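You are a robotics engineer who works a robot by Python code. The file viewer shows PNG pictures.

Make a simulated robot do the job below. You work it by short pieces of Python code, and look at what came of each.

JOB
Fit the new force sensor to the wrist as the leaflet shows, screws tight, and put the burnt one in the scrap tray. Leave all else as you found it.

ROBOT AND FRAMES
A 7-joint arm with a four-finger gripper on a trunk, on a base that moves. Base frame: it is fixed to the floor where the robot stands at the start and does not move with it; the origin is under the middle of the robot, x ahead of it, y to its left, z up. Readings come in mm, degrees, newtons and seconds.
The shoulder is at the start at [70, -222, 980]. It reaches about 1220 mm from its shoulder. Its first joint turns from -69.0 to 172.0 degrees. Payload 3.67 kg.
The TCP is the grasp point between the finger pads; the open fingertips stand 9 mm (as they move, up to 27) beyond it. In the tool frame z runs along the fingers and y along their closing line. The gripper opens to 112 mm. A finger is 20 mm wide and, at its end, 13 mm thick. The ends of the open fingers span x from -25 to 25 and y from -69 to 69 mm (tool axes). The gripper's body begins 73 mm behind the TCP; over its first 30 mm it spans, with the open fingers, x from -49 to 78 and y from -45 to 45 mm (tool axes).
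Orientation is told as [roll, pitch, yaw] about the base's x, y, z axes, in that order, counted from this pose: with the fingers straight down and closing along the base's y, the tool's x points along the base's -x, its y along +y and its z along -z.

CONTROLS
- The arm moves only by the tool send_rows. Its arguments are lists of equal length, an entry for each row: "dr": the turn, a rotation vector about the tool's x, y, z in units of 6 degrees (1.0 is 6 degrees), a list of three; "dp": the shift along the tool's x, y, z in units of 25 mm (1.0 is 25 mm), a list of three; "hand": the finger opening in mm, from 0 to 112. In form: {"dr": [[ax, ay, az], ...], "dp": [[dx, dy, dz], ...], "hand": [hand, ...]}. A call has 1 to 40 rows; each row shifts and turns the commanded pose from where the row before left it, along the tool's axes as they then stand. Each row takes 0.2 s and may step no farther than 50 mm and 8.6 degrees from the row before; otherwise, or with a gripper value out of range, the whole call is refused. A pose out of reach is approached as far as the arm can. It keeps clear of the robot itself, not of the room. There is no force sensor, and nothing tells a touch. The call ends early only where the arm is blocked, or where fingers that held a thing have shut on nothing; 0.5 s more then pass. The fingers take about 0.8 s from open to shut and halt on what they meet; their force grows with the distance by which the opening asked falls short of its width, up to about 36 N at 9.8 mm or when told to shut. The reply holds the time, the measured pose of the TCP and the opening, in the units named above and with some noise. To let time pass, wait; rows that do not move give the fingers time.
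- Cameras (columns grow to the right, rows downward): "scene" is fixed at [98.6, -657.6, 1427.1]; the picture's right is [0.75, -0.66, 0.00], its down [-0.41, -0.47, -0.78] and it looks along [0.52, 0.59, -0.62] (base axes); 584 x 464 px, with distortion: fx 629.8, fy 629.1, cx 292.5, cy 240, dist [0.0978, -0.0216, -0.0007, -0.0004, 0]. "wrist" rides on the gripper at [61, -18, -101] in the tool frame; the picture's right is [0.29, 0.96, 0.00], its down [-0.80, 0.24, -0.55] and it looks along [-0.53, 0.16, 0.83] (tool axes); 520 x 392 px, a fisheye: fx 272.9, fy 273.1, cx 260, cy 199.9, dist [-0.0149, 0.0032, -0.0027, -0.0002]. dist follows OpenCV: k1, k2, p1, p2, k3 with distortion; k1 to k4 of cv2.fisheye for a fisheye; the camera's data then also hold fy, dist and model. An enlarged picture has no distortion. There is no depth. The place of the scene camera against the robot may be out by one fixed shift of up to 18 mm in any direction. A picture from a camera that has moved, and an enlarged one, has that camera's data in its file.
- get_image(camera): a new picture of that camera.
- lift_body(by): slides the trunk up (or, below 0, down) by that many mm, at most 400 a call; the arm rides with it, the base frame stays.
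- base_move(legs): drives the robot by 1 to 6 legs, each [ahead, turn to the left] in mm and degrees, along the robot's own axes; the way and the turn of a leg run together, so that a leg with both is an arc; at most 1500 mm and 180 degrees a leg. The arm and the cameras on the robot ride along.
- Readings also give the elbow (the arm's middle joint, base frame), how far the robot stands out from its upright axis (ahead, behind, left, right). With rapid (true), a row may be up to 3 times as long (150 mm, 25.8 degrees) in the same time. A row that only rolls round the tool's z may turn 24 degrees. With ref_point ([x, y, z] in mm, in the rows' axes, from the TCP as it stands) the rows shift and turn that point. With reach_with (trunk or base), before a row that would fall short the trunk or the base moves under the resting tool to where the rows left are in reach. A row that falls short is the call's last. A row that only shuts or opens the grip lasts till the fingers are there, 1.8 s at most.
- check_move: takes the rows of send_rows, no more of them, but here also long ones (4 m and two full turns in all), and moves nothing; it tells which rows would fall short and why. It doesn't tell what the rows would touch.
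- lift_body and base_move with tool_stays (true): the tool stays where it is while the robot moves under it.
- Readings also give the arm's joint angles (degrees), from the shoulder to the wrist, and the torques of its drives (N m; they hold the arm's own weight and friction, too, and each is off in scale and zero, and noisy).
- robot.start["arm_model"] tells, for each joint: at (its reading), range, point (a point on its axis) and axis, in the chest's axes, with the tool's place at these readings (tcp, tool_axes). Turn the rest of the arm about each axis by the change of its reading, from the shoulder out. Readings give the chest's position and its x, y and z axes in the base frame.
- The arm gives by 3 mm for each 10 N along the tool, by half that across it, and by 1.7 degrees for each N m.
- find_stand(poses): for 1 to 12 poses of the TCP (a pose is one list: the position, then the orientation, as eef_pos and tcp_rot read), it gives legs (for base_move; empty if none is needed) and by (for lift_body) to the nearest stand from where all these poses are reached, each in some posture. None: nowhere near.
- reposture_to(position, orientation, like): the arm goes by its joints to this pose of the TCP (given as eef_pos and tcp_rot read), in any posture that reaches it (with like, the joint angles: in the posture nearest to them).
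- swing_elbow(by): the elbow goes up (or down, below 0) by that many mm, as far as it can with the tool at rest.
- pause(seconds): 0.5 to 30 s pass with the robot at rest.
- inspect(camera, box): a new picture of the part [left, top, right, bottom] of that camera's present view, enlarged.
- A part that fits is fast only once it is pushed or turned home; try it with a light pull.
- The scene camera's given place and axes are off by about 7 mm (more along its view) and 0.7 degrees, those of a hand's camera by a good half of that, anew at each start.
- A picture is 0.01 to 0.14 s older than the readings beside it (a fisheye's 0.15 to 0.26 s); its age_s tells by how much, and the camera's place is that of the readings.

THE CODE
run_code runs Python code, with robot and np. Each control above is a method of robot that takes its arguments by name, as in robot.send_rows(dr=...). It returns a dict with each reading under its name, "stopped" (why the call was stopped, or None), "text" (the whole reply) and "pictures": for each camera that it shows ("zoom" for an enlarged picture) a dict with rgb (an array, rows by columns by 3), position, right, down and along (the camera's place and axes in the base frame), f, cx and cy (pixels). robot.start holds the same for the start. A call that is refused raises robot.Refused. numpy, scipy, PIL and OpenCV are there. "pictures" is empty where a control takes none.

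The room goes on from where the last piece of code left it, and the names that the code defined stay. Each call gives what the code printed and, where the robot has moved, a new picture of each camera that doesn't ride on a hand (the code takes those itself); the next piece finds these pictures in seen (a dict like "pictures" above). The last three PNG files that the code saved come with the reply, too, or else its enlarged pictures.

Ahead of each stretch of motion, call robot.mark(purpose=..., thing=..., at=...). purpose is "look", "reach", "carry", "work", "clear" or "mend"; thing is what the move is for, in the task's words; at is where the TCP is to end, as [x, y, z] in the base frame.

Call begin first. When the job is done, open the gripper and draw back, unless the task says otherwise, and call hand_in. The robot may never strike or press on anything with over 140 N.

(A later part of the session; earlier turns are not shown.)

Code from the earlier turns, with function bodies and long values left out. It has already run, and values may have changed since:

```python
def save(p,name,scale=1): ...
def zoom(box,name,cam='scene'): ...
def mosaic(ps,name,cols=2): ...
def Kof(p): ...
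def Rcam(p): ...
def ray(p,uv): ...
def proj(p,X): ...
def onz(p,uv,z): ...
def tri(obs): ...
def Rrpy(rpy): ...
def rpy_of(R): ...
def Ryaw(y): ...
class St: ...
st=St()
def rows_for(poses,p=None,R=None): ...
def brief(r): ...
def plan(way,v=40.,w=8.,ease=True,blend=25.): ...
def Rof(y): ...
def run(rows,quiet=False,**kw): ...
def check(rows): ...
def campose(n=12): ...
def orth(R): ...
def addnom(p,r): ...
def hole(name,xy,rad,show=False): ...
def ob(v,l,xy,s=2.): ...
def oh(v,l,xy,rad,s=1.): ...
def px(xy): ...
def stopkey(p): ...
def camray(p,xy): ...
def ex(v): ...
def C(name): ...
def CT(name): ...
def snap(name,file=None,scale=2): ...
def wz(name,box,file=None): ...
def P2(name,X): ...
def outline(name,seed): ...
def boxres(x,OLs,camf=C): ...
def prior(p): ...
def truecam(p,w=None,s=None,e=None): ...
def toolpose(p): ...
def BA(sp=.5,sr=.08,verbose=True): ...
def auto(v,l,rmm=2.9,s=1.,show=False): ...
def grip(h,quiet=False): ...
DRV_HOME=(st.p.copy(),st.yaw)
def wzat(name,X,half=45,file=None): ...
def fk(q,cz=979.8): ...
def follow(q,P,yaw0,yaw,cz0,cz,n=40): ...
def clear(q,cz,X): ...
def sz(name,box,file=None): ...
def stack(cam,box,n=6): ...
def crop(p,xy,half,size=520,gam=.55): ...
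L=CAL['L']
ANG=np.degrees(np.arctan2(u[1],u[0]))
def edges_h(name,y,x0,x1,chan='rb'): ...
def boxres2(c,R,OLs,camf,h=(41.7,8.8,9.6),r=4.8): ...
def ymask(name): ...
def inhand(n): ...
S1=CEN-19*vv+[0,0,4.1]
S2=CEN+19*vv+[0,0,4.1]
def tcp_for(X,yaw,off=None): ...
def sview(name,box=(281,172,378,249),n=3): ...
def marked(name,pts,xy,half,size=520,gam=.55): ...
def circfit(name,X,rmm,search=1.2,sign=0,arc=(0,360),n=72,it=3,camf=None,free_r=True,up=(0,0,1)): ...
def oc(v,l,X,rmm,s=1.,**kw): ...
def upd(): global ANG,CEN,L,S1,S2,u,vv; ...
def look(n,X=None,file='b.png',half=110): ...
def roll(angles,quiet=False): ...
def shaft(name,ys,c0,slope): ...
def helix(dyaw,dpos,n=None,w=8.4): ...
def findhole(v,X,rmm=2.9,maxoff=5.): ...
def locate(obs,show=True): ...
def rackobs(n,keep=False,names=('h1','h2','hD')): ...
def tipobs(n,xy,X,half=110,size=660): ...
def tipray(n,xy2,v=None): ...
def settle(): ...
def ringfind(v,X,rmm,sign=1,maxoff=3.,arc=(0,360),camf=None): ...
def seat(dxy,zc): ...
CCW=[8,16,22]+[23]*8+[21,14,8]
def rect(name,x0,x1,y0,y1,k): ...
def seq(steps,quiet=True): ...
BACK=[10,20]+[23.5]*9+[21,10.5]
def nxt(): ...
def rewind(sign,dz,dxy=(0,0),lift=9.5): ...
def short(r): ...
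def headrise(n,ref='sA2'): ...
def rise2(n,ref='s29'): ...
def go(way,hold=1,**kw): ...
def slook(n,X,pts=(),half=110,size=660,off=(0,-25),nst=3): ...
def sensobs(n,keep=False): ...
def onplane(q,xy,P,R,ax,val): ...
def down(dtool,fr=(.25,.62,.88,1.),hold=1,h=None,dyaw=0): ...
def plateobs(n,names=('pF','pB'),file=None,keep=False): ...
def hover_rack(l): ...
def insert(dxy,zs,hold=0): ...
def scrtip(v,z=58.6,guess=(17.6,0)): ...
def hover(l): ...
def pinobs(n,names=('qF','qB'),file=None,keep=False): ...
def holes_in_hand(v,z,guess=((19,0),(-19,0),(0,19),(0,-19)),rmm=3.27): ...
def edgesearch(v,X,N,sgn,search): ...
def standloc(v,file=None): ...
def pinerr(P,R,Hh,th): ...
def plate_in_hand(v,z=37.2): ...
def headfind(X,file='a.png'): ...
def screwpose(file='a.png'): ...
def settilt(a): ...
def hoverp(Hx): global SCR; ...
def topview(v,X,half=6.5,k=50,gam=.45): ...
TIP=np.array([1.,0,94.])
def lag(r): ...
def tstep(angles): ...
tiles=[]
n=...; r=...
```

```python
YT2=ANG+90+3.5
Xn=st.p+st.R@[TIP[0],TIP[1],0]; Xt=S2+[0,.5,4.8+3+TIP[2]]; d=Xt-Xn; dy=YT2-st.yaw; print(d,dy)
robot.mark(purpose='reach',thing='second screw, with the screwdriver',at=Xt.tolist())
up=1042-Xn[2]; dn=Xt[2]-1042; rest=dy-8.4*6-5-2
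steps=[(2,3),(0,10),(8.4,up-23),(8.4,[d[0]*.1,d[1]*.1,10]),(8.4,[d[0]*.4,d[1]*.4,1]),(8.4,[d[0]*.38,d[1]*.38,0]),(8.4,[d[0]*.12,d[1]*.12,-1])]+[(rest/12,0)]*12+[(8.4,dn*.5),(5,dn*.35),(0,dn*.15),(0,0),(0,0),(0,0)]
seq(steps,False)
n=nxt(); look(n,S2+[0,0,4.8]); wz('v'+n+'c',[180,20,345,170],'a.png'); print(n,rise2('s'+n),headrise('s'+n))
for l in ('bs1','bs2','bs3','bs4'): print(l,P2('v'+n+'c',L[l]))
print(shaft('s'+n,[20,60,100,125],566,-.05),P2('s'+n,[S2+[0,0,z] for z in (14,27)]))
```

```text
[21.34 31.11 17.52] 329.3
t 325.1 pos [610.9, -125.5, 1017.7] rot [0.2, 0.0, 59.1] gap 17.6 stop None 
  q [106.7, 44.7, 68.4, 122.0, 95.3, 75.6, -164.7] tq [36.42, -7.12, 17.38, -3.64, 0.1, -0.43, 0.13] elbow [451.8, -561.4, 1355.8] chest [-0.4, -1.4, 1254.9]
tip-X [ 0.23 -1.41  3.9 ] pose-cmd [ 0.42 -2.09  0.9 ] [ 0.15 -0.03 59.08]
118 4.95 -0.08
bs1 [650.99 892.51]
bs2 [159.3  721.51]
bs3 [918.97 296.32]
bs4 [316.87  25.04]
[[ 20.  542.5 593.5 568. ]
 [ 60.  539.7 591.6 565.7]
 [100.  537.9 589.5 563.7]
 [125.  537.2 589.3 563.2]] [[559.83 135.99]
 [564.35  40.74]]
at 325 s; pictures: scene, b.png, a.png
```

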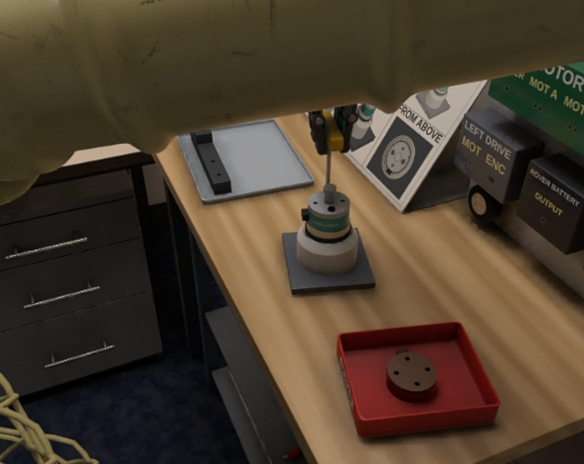

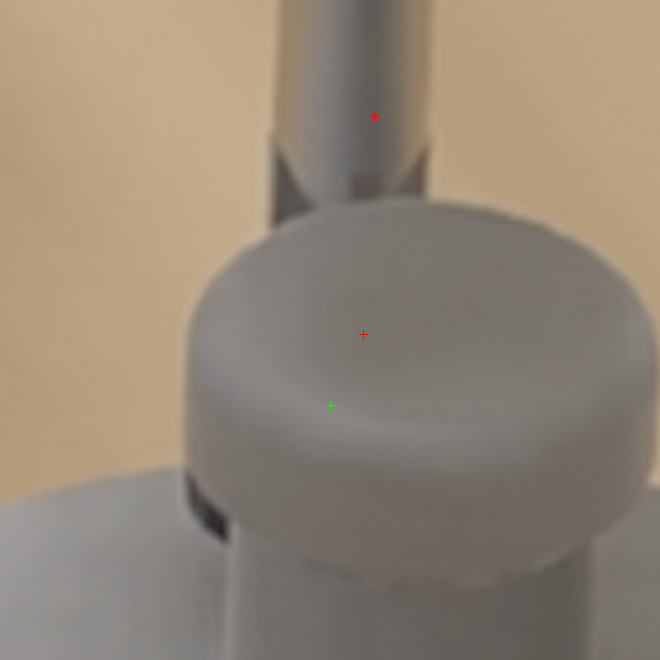

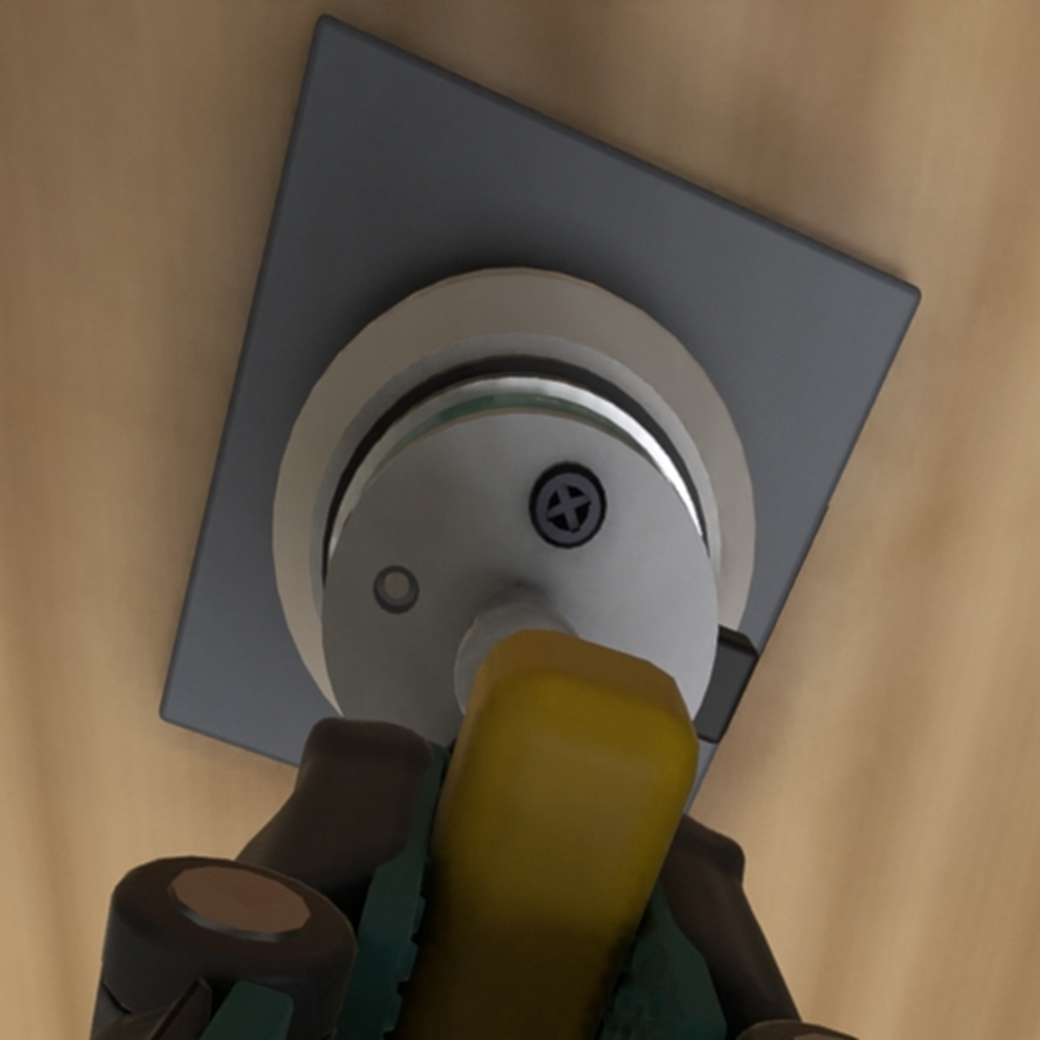

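```python
print(st.p, st.yaw, CCW, BACK)
robot.mark(purpose='work',thing='second screw',at=[float(S2[0]),float(S2[1]),1008.0])
dz=1007.3-st.p[2]
r=seq([(0,[-.4,.1,-2]),(0,-3),(0,-2.5),(0,dz+7.5)])
print(r['text'])
print(st.p)
```

```text
[ 610.19 -122.88 1016.72] 59.52188721995318 [8, 16, 22, 23, 23, 23, 23, 23, 23, 23, 23, 21, 14, 8] [10, 20, 23.5, 23.5, 23.5, 23.5, 23.5, 23.5, 23.5, 23.5, 23.5, 21, 10.5]
time: 326.3
eef_pos: [609.7, -123.1, 1009.2]
tcp_rot: [-0.1, 0.0, 59.4]
finger_gap: 17.6
joint angles: [106.3, 44.5, 67.9, 122.1, 94.2, 75.0, -164.5]
joint torques: [34.53, -7.87, 15.4, -3.15, 0.28, -0.45, 0.09]
elbow: [454.3, -559.6, 1351.9]
joints allow a turn about the tool's z of: [340.0, 0.0]
trunk travel left (down, up): [-703.0, 137.0]
robot x, y, heading: [1.8, -1.1, -0.0]
stands out: [663.0, 280.0, 300.0, 651.0]
chest position: [-0.7, -1.4, 1254.9]
chest axes: [[1.0, 0.0, 0.0], [0.0, 1.0, 0.0004], [0.0, -0.0004, 1.0]]
[ 609.79 -122.78 1007.3 ]
at 326 s; pictures: scene
```

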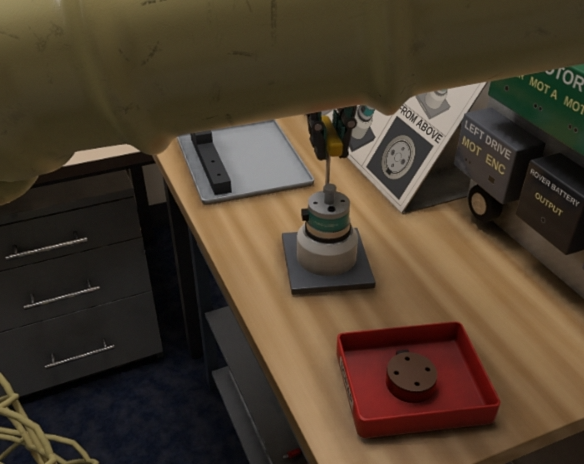

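```python
r=seq([(-a,0) for a in CCW]); short(r); print(lag(r))
n=nxt(); look(n,S2,'b.png'); print('rise',rise2('s'+n))
```

```text
t 329.5 [608.3, -123.8, 1009.1] [0.0, 0.4, 146.6] dz 1.8 q7 108.0 tq [34.31, -8.62, 15.55, -3.16, 0.55, -0.66, 0.11]
0.08
tip-X [0.11 0.56 0.26] pose-cmd [0.06 0.19 1.88] [ -0.03   0.31 146.6 ]
rise 4.2
at 330 s; pictures: scene, b.png
```

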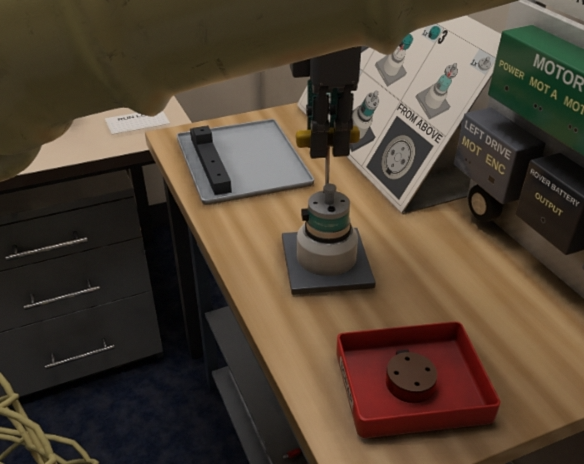

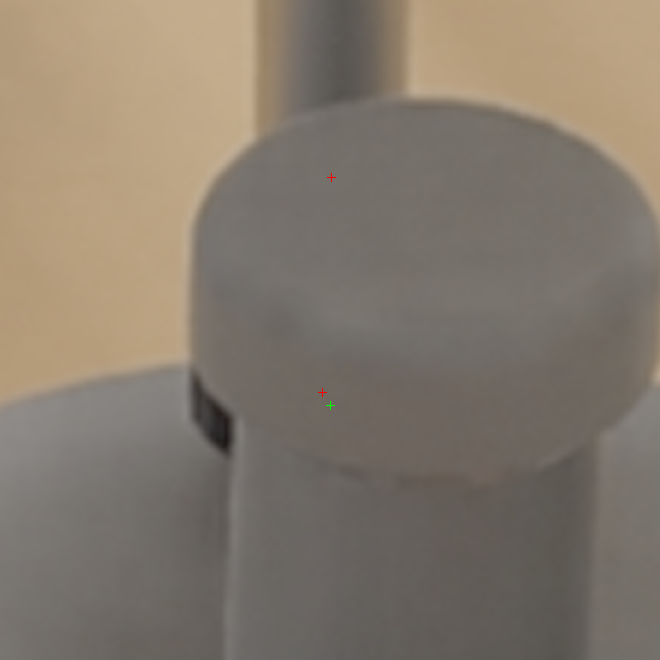

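```python
def cyc(dz=-.75):
    r=rewind(-1,dz,lift=9); short(r)
    d=r['eef_pos'][2]-st.p[2]
    if d>4.6:
        print('NOT SEATED',d); return False
    r=seq([(-a,0) for a in CCW]); short(r); print('lag',lag(r))
    n=nxt(); look(n,S2,'b.png'); print('rise',rise2('s'+n)); return True
cyc(-1.25)
```

```text
t 333.6 [611.1, -124.6, 1009.1] [-0.1, -0.1, 59.4] dz 3.1 q7 -164.5 tq [33.42, -7.43, 14.51, -2.66, 0.18, -0.5, 0.2]
  t 336.7 [607.8, -123.1, 1008.4] [-0.3, 0.1, 146.5] dz 2.4 q7 108.3 tq [32.98, -9.27, 14.19, -2.91, 0.31, -0.86, -0.09]
lag -0.02
tip-X [-0.45  1.1  -0.61] pose-cmd [-0.43  0.15  2.26] [ -0.31   0.07 146.46]
rise 3.39
at 337 s; pictures: scene, b.png
```

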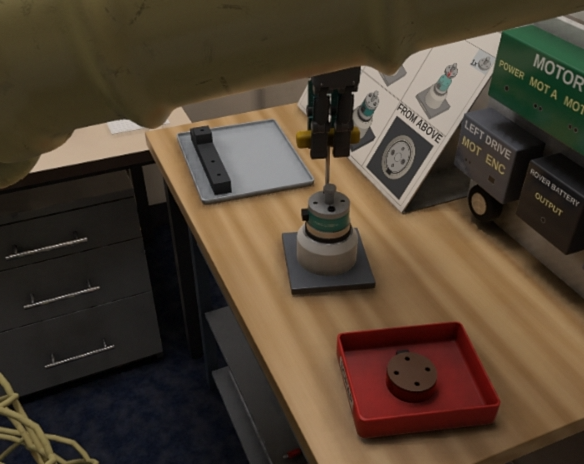

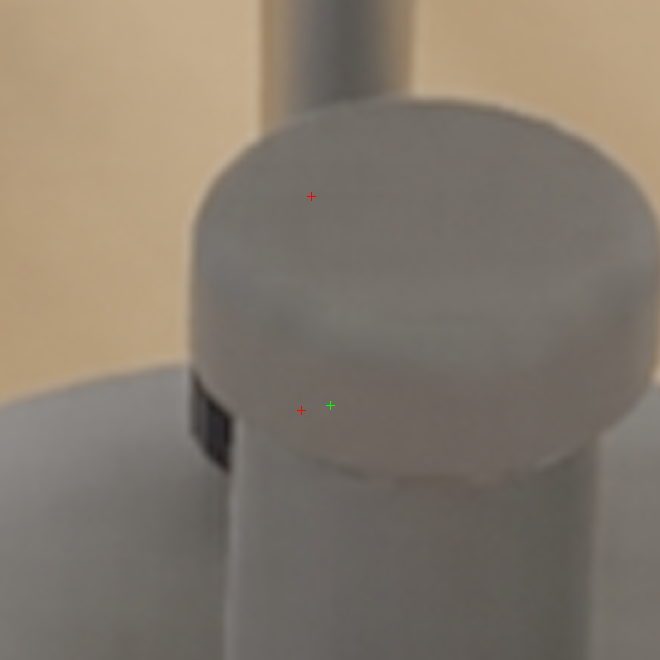

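```python
for k in range(3):
    if not cyc(-.8): break
print(st.p)
```

```text
t 340.8 [610.5, -124.7, 1008.4] [-0.2, -0.1, 59.3] dz 3.1 q7 -164.3 tq [31.46, -6.82, 13.44, -2.33, 0.3, -0.25, 0.18]
  t 343.9 [607.9, -123.3, 1007.5] [-0.2, 0.0, 146.5] dz 2.2 q7 108.2 tq [33.74, -7.38, 13.81, -3.64, -0.21, -0.32, -0.01]
lag -0.02
tip-X [-0.63  1.13 -1.19] pose-cmd [-0.4   0.25  2.48] [ -0.2   -0.01 146.51]
rise 2.69
  t 347.9 [611.2, -123.4, 1006.9] [-0.1, 0.0, 59.5] dz 2.4 q7 -164.5 tq [32.74, -7.11, 14.54, -2.54, 0.34, -0.51, 0.11]
  t 351.0 [609.2, -123.6, 1006.9] [-0.1, 0.0, 146.5] dz 2.4 q7 108.3 tq [33.52, -7.86, 14.93, -3.57, -0.13, -0.47, 0.0]
lag -0.02
tip-X [ 0.6   0.85 -2.02] pose-cmd [0.84 0.03 2.45] [ -0.17   0.01 146.52]
rise 1.91
  t 355.1 [609.3, -122.6, 1007.2] [-0.2, -0.2, 59.3] dz 3.5 q7 -164.0 tq [33.05, -6.99, 15.08, -1.6, 0.71, -0.24, 0.21]
  t 358.2 [608.8, -123.7, 1005.8] [-0.2, 0.1, 146.5] dz 2.1 q7 108.5 tq [33.59, -6.56, 14.71, -3.51, -0.08, -0.33, 0.13]
lag -0.02
tip-X [-0.37  0.7  -2.74] pose-cmd [-0.31 -0.17  2.53] [ -0.25   0.08 146.48]
rise 1.12
[ 608.45 -123.09 1003.65]
at 358 s; pictures: scene, b.png
```

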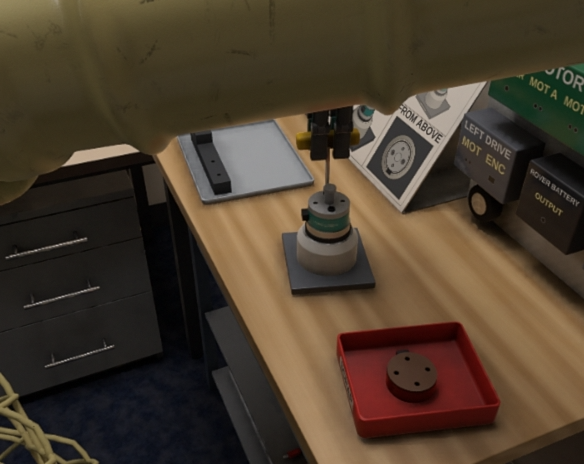

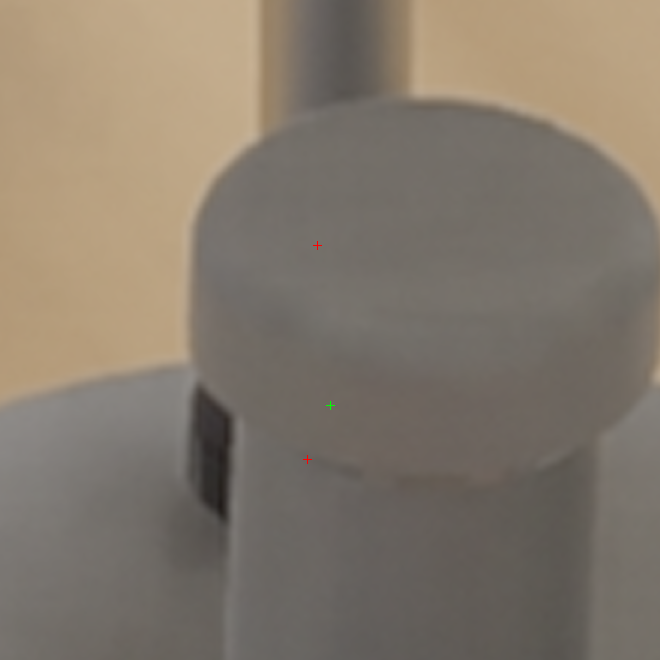

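```python
cyc(-1.0); print(st.p)
```

```text
t 362.1 [609.3, -122.8, 1006.4] [-0.3, -0.1, 59.1] dz 3.7 q7 -163.8 tq [32.99, -5.98, 14.41, -1.47, 0.74, -0.2, 0.18]
  t 365.3 [608.3, -122.8, 1005.5] [0.0, 0.3, 146.4] dz 2.8 q7 108.9 tq [33.47, -7.58, 14.83, -1.97, 0.18, -0.44, 0.1]
lag -0.12
tip-X [ 0.44  0.94 -3.24] pose-cmd [0.5  0.53 3.03] [ -0.01   0.24 146.38]
rise 0.3
[ 608.45 -123.09 1002.65]
at 365 s; pictures: scene, b.png
```

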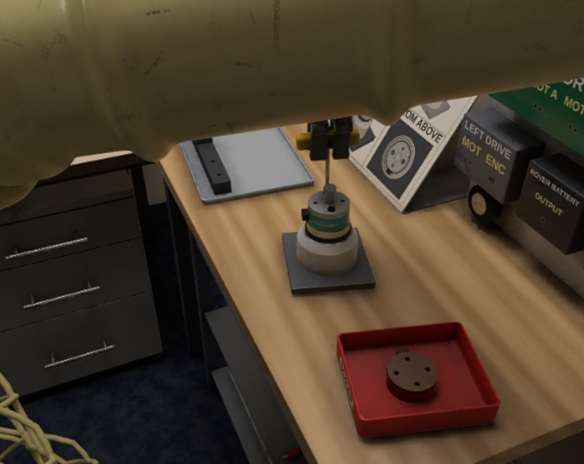

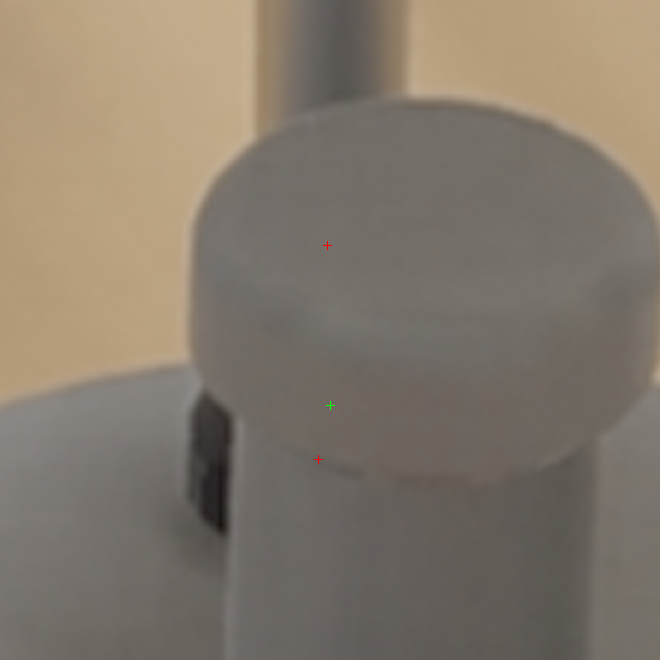

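```python
r=rewind(-1,999.4-st.p[2],lift=9); short(r)
assert r['eef_pos'][2]<1007.0
YS=st.yaw
r=tstep((8,16,22,23,23,22,18,14,10,6))
```

```text
t 369.2 [610.1, -123.7, 1004.7] [-0.3, -0.4, 59.3] dz 5.3 q7 -164.1 tq [30.46, -6.08, 12.41, -1.36, 0.3, -0.48, 0.18]
turned 162 lag 0.18 tq7 0.22 gap 17.6 pos [609.3, -124.7, 1004.8] [0.3, -0.3, -102.3]
at 372 s; pictures: scene
```

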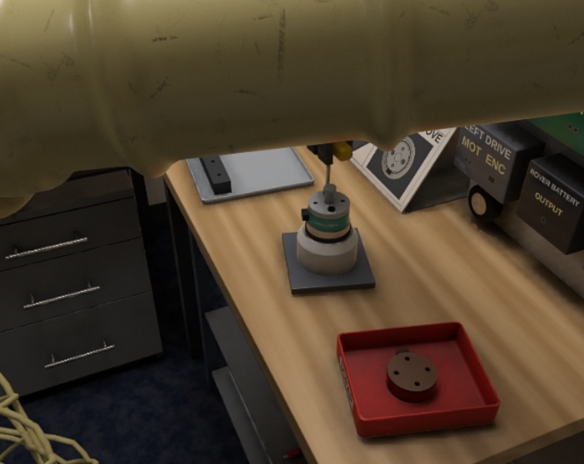

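```python
brief(r)
for k in range(6):
    r=tstep((6,8,6)) if r['joint torques'][6]<0.36 and lag(r)<0.5 else tstep((5,5))
    if r['joint torques'][6]>0.55 or lag(r)>0.8 or YS-st.yaw>225: break
brief(r)
```

```text
t 371.6 pos [609.3, -124.7, 1004.8] rot [0.3, -0.3, -102.3] gap 17.6 stop None 
  q [102.2, 45.5, 72.1, 122.2, 92.1, 77.9, -2.5] tq [29.27, -7.32, 11.21, -1.57, 0.51, -0.85, 0.22] elbow [455.5, -567.3, 1325.5] chest [-0.3, -0.7, 1255.2]
turned 182 lag -0.02 tq7 0.23 gap 17.6 pos [609.0, -124.9, 1004.8] [0.1, 0.0, -122.5]
turned 202 lag 0.28 tq7 0.28 gap 17.6 pos [608.2, -125.4, 1004.8] [0.4, -0.1, -142.2]
turned 222 lag 0.98 tq7 0.53 gap 17.6 pos [608.3, -125.5, 1004.7] [-0.1, 0.1, -161.5]
t 374.3 pos [608.3, -125.5, 1004.7] rot [-0.1, 0.1, -161.5] gap 17.6 stop None 
  q [102.6, 45.5, 71.6, 122.2, 92.5, 77.4, 56.5] tq [29.61, -6.29, 11.35, -2.33, 0.13, -0.75, 0.53] elbow [452.2, -570.5, 1331.4] chest [-1.2, -1.2, 1254.8]
at 374 s; pictures: scene
```

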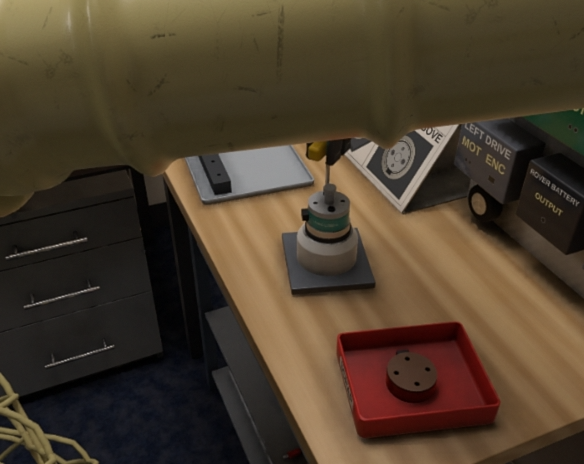

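```python
def tqavg(k=8):
    v=[robot.get_image(camera='scene') for _ in range(k)]
    try: return np.mean([x['joint torques'][6] for x in v]), np.mean([lag(x) for x in v])
    except KeyError: return None
r=tstep((5,5))
print(tqavg())
```

```text
turned 232 lag 0.68 tq7 0.76 gap 17.6 pos [608.0, -125.4, 1004.7] [-0.1, 0.2, -171.8]
None
at 375 s; pictures: scene
```

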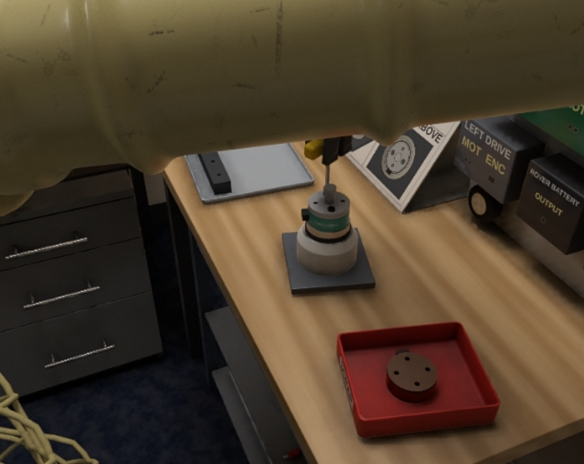

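```python
r=tstep((4,))
print(DRV_HOME, L['hD'], st.yaw, st.p)
```

```text
turned 236 lag 1.08 tq7 0.76 gap 17.6 pos [608.0, -125.2, 1004.7] [-0.1, 0.1, -175.4]
(array([643.75, 239.84, 896.77]), np.float64(-112.81483688920139)) [643.77 241.61 846.16] -176.4781127800468 [ 608.29 -123.7   999.4 ]
at 376 s; pictures: scene
```

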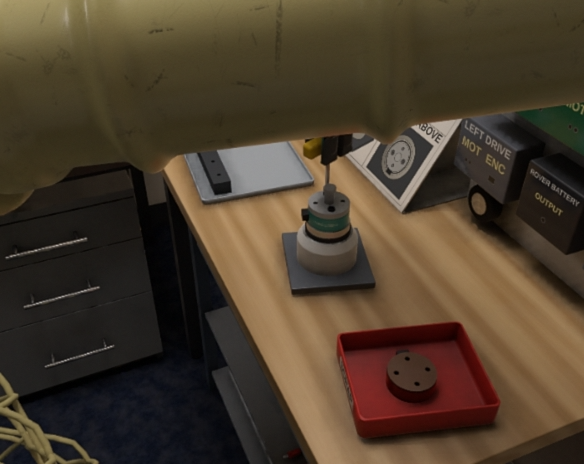

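```python
y=float(DRV_HOME[1]); t=tcp_for(L['hD']+[-1,-.4,5.5],y)
robot.mark(purpose='carry',thing='screwdriver',at=[float(v) for v in DRV_HOME[0]])
r=seq([(2,3),(0,10)])
rows=plan([(st.p+[0,0,42],None,None),(t+[0,0,45],y,None),(t,y,None)],v=30,w=8.4,blend=18)
print(len(rows), robot.check_move(**rows_for([(P,Rof(yy),h) for P,yy,h in rows]))['text'])
r=run(rows+[rows[-1]]*3)
n=nxt(); snap('v'+n,'a.png'); P,R=toolpose('v'+n); print('tip-hD',P+R@TIP-L['hD'],'P-home',P-DRV_HOME[0],rpy_of(R))
mosaic([slook(n,L['hD'],[P+R@TIP])],'b.png',1)
```

```text
17 every row is in reach
t 380.7 pos [641.0, 239.3, 945.3] rot [0.0, -0.3, -113.1] gap 17.6 stop None 
  q [93.9, 4.3, 75.9, 93.4, 93.2, 76.2, 21.3] tq [45.05, -0.95, 19.35, -2.7, 0.2, -0.44, 0.2] elbow [591.2, -224.1, 1282.3] chest [0.9, -0.0, 1255.3]
  cmd [642.38 240.28 945.66] -112.81
tip-hD [-3.   -1.43  4.84] P-home [-3.05 -0.12 48.23] [  -0.07   -0.33 -113.12]
at 381 s; pictures: scene, a.png, b.png
```

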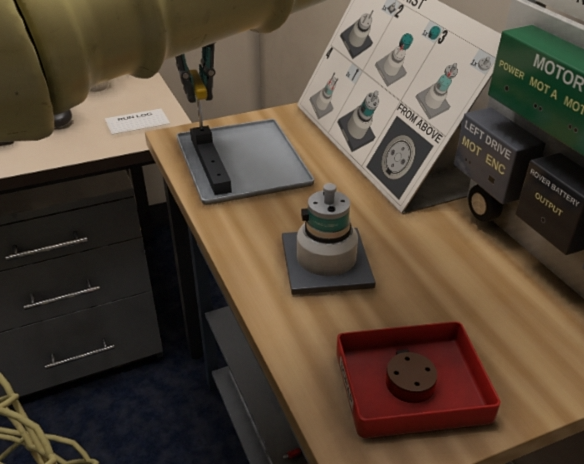

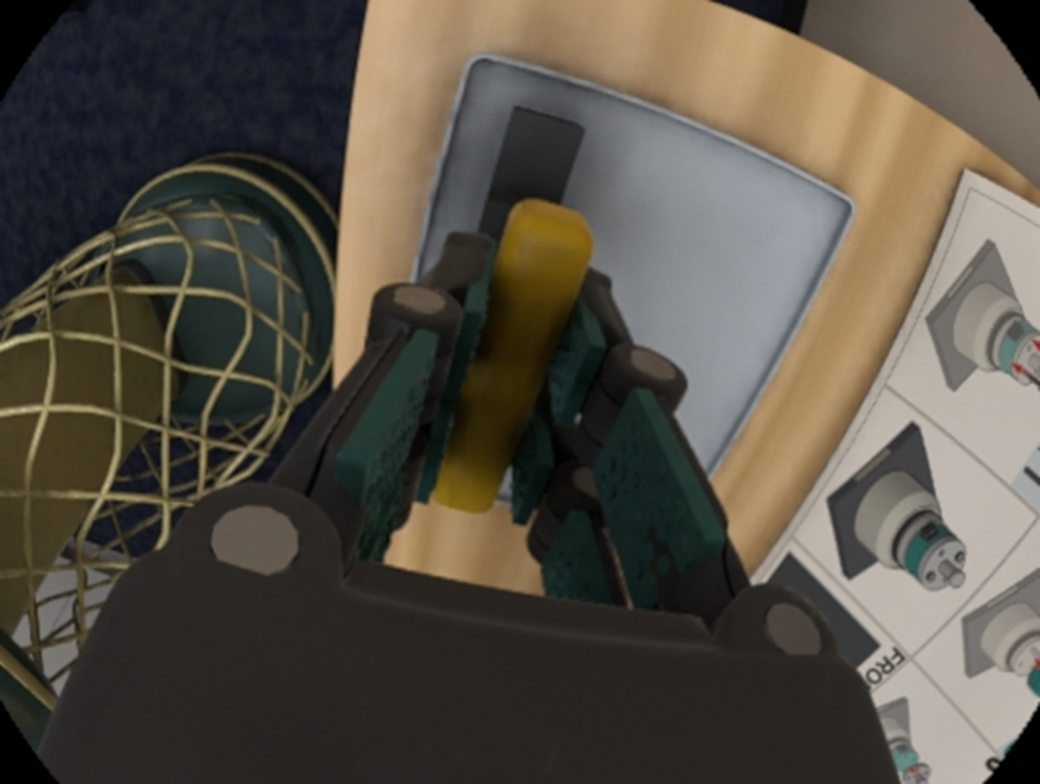

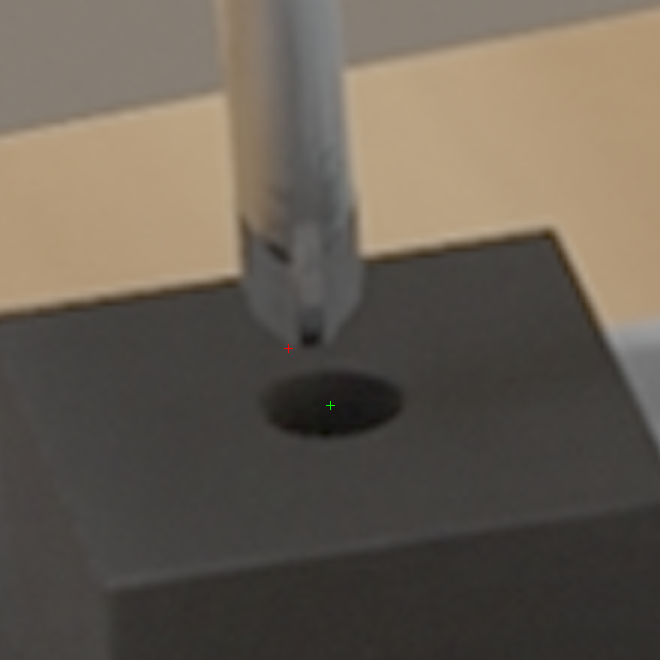

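```python
xy=st.p[:2]+[1.4,0.6]
rows=[(np.r_[xy,z],st.yaw,0) for z in (944,941,936.5,929,916,904,898,896.6,896.6)]
r=run(rows)
n=nxt(); mosaic([slook(n,L['hD'],[],half=200)],'b.png',1)
```

```text
t 382.6 pos [644.5, 241.0, 896.8] rot [-0.1, -0.3, -113.1] gap 17.6 stop None 
  q [91.1, 3.3, 73.4, 91.5, 90.9, 73.6, 21.1] tq [44.87, -1.51, 18.65, -2.39, 0.04, -0.46, 0.12] elbow [590.6, -218.7, 1256.5] chest [0.9, -0.0, 1255.3]
  cmd [643.78 240.88 896.6 ] -112.81
at 383 s; pictures: scene, b.png
```

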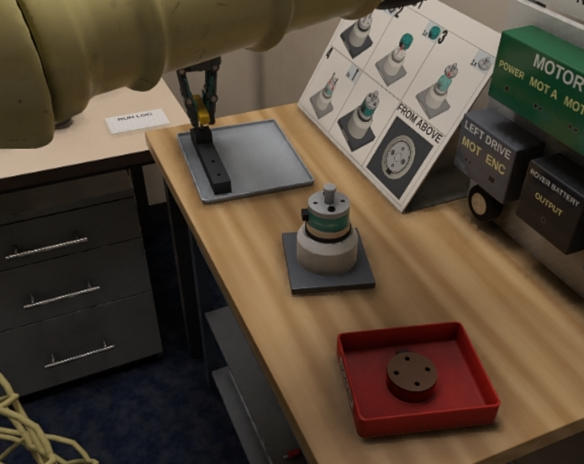

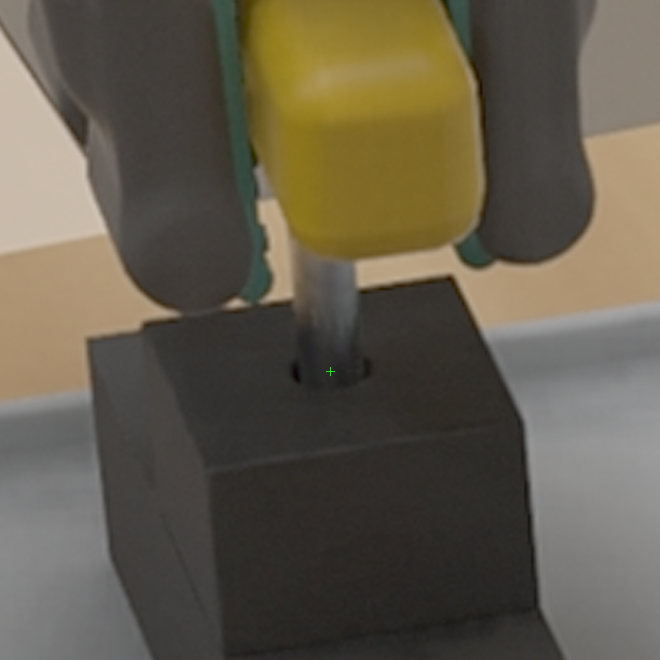

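```python
end=st.p+[-35,-25,190]
robot.mark(purpose='clear',thing='screwdriver',at=[float(v) for v in end])
grip(36)
r=go([(st.p+[0,0,80],None,40),(end,None,90)],v=40,hold=2)
sz('fin1',[281,172,378,249],'a.png')
sz('fin2',[165,85,325,212],'b.png')
sz('fin3',[320,300,510,451],'c.png')
```

```text
t 383.2 pos [644.6, 240.9, 896.5] rot [-0.1, -0.3, -113.1] gap 35.7 stop None 
  q [91.1, 3.3, 73.4, 91.5, 90.9, 73.6, 21.0] tq [44.78, -1.31, 18.56, -2.37, 0.07, -0.38, 0.14] elbow [590.6, -214.4, 1255.1] chest [0.9, -0.0, 1255.3]
  cmd [643.78 240.88 896.6 ] -112.81
t 385.1 pos [610.2, 216.3, 1084.1] rot [0.1, -0.3, -113.1] gap 89.6 stop None 
  q [102.4, 8.2, 82.7, 100.3, 101.2, 82.8, 23.8] tq [42.41, -0.15, 19.3, -4.89, 0.12, -0.35, 0.16] elbow [576.9, -259.8, 1360.5] chest [1.0, -0.2, 1255.4]
  cmd [ 608.78  215.88 1086.6 ] -112.81
at 385 s; pictures: scene, a.png, b.png, c.png
```

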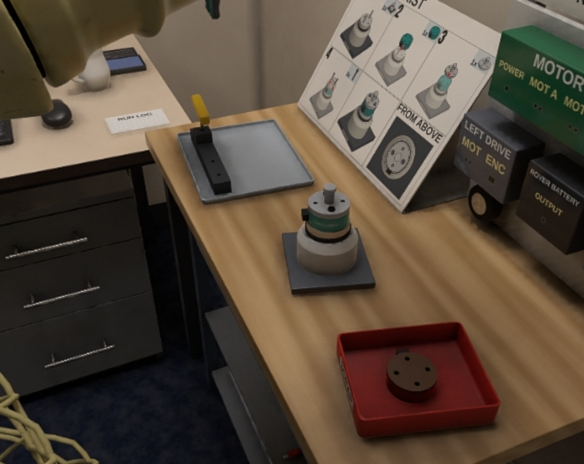

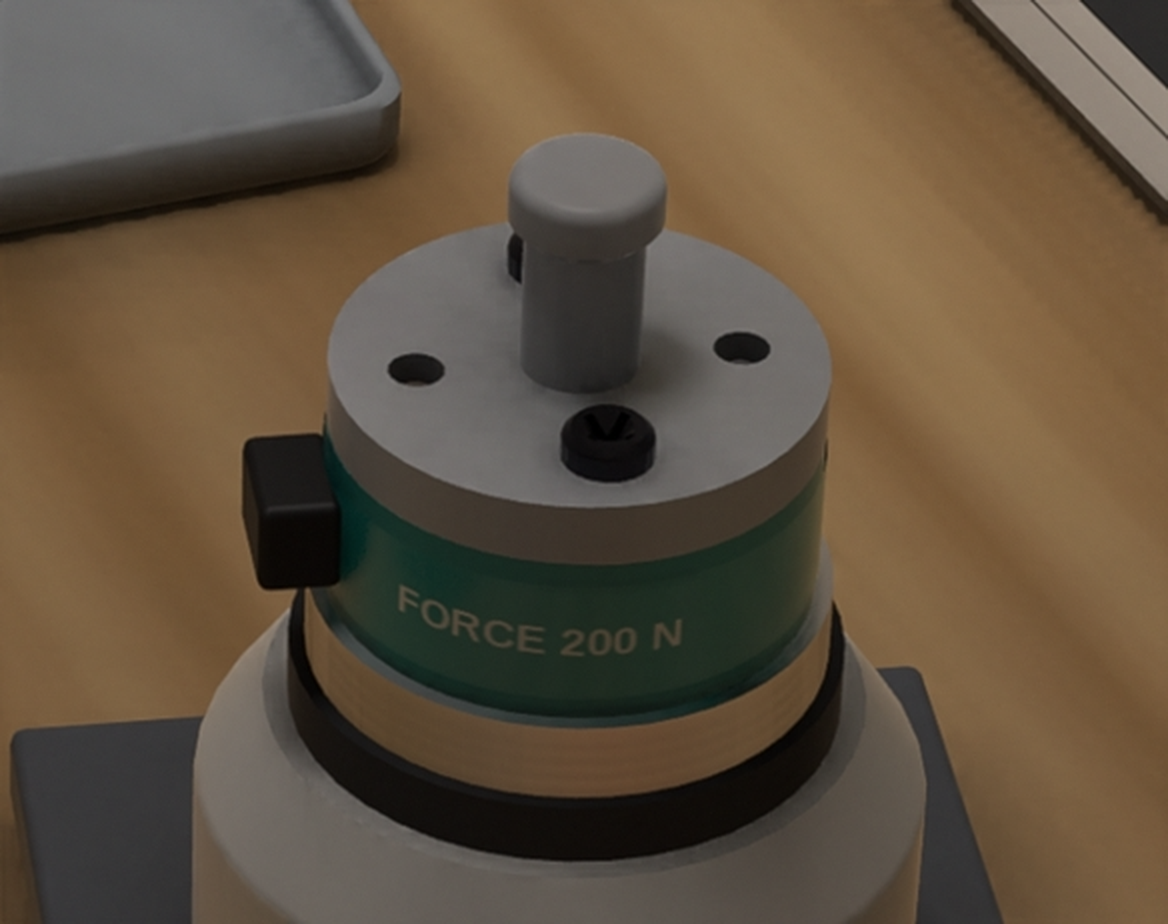

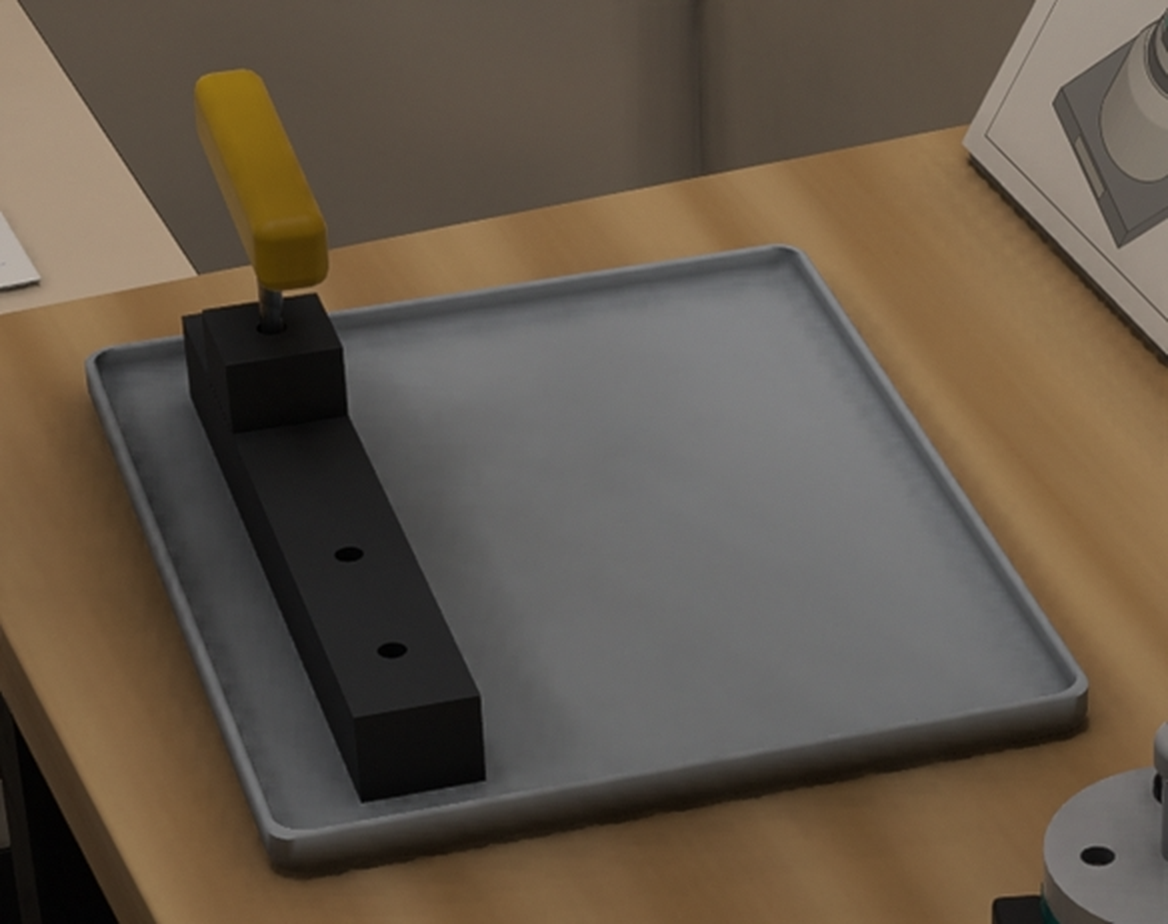

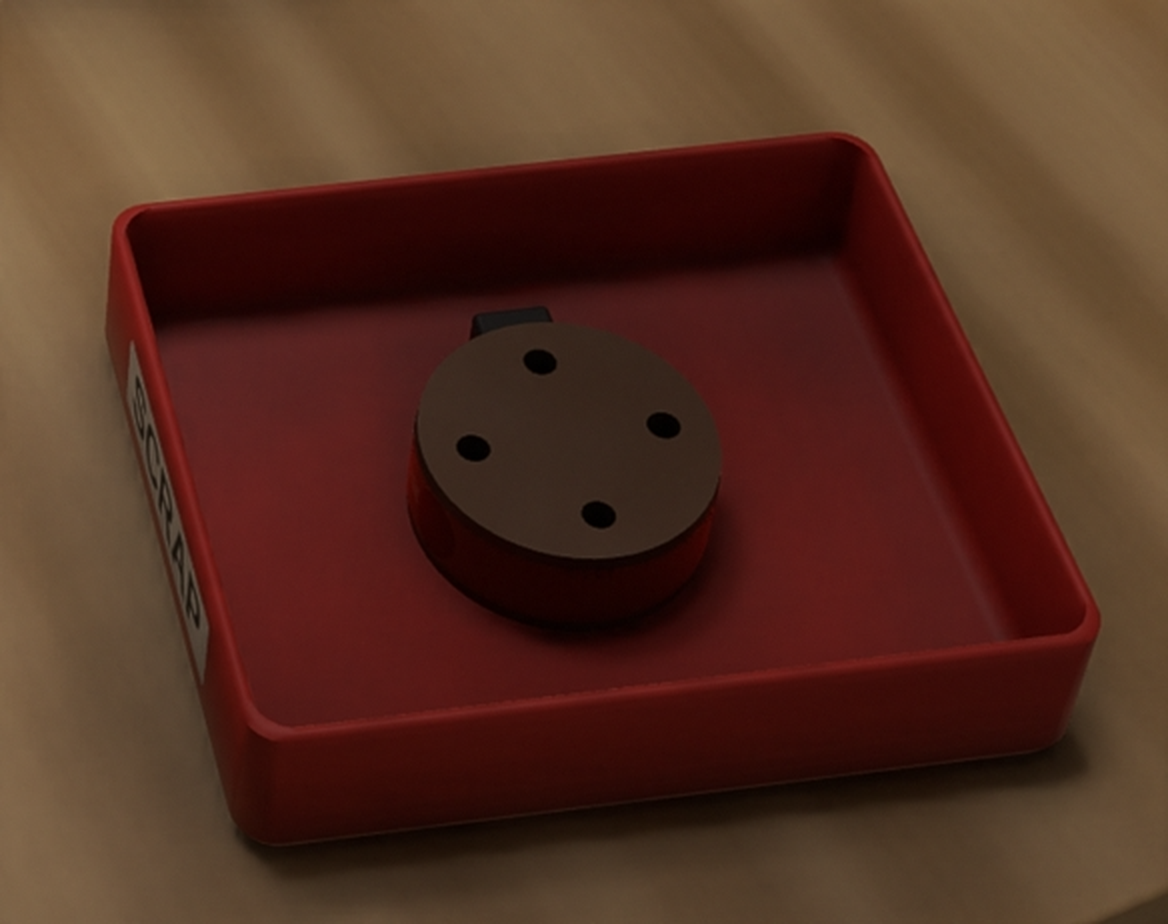

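```python
from PIL import Image
a=robot.start['pictures']['scene']['rgb']; b=robot.get_image(camera='scene')['pictures']['scene']['rgb']
Image.fromarray(np.hstack([a,b]).astype(np.uint8)).save('a.png')
sz('fin4',[285,0,515,215],'b.png')
n=nxt(); sview('s'+n); print(rise2('s'+n), headrise('s'+n))
```

```text
-0.09 -0.08
at 385 s; pictures: a.png, b.png
```

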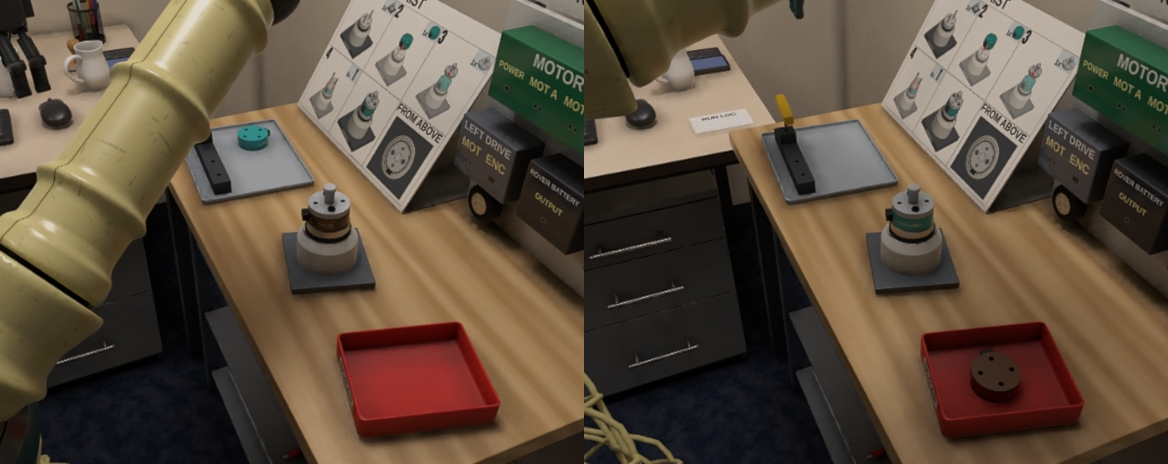

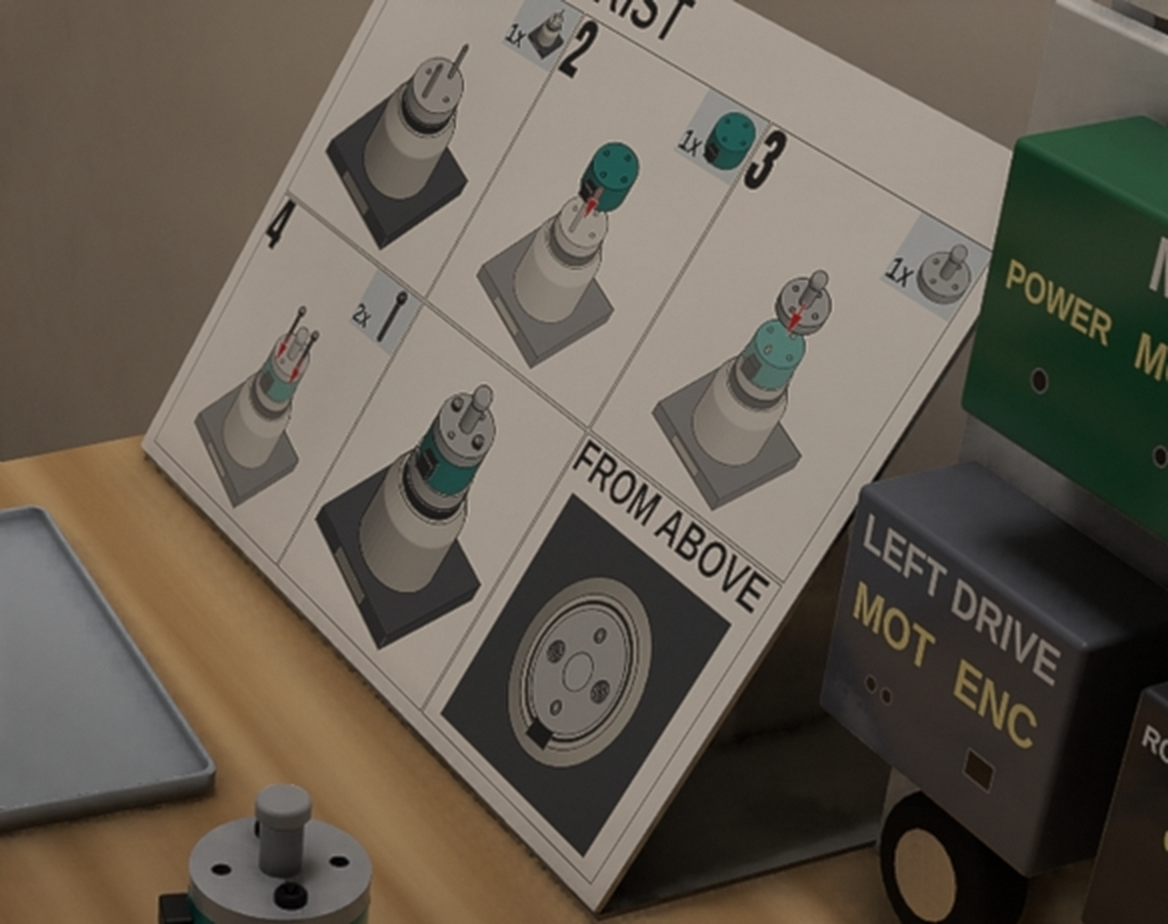

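Request:
hand_in()

```text
Handed in.
```

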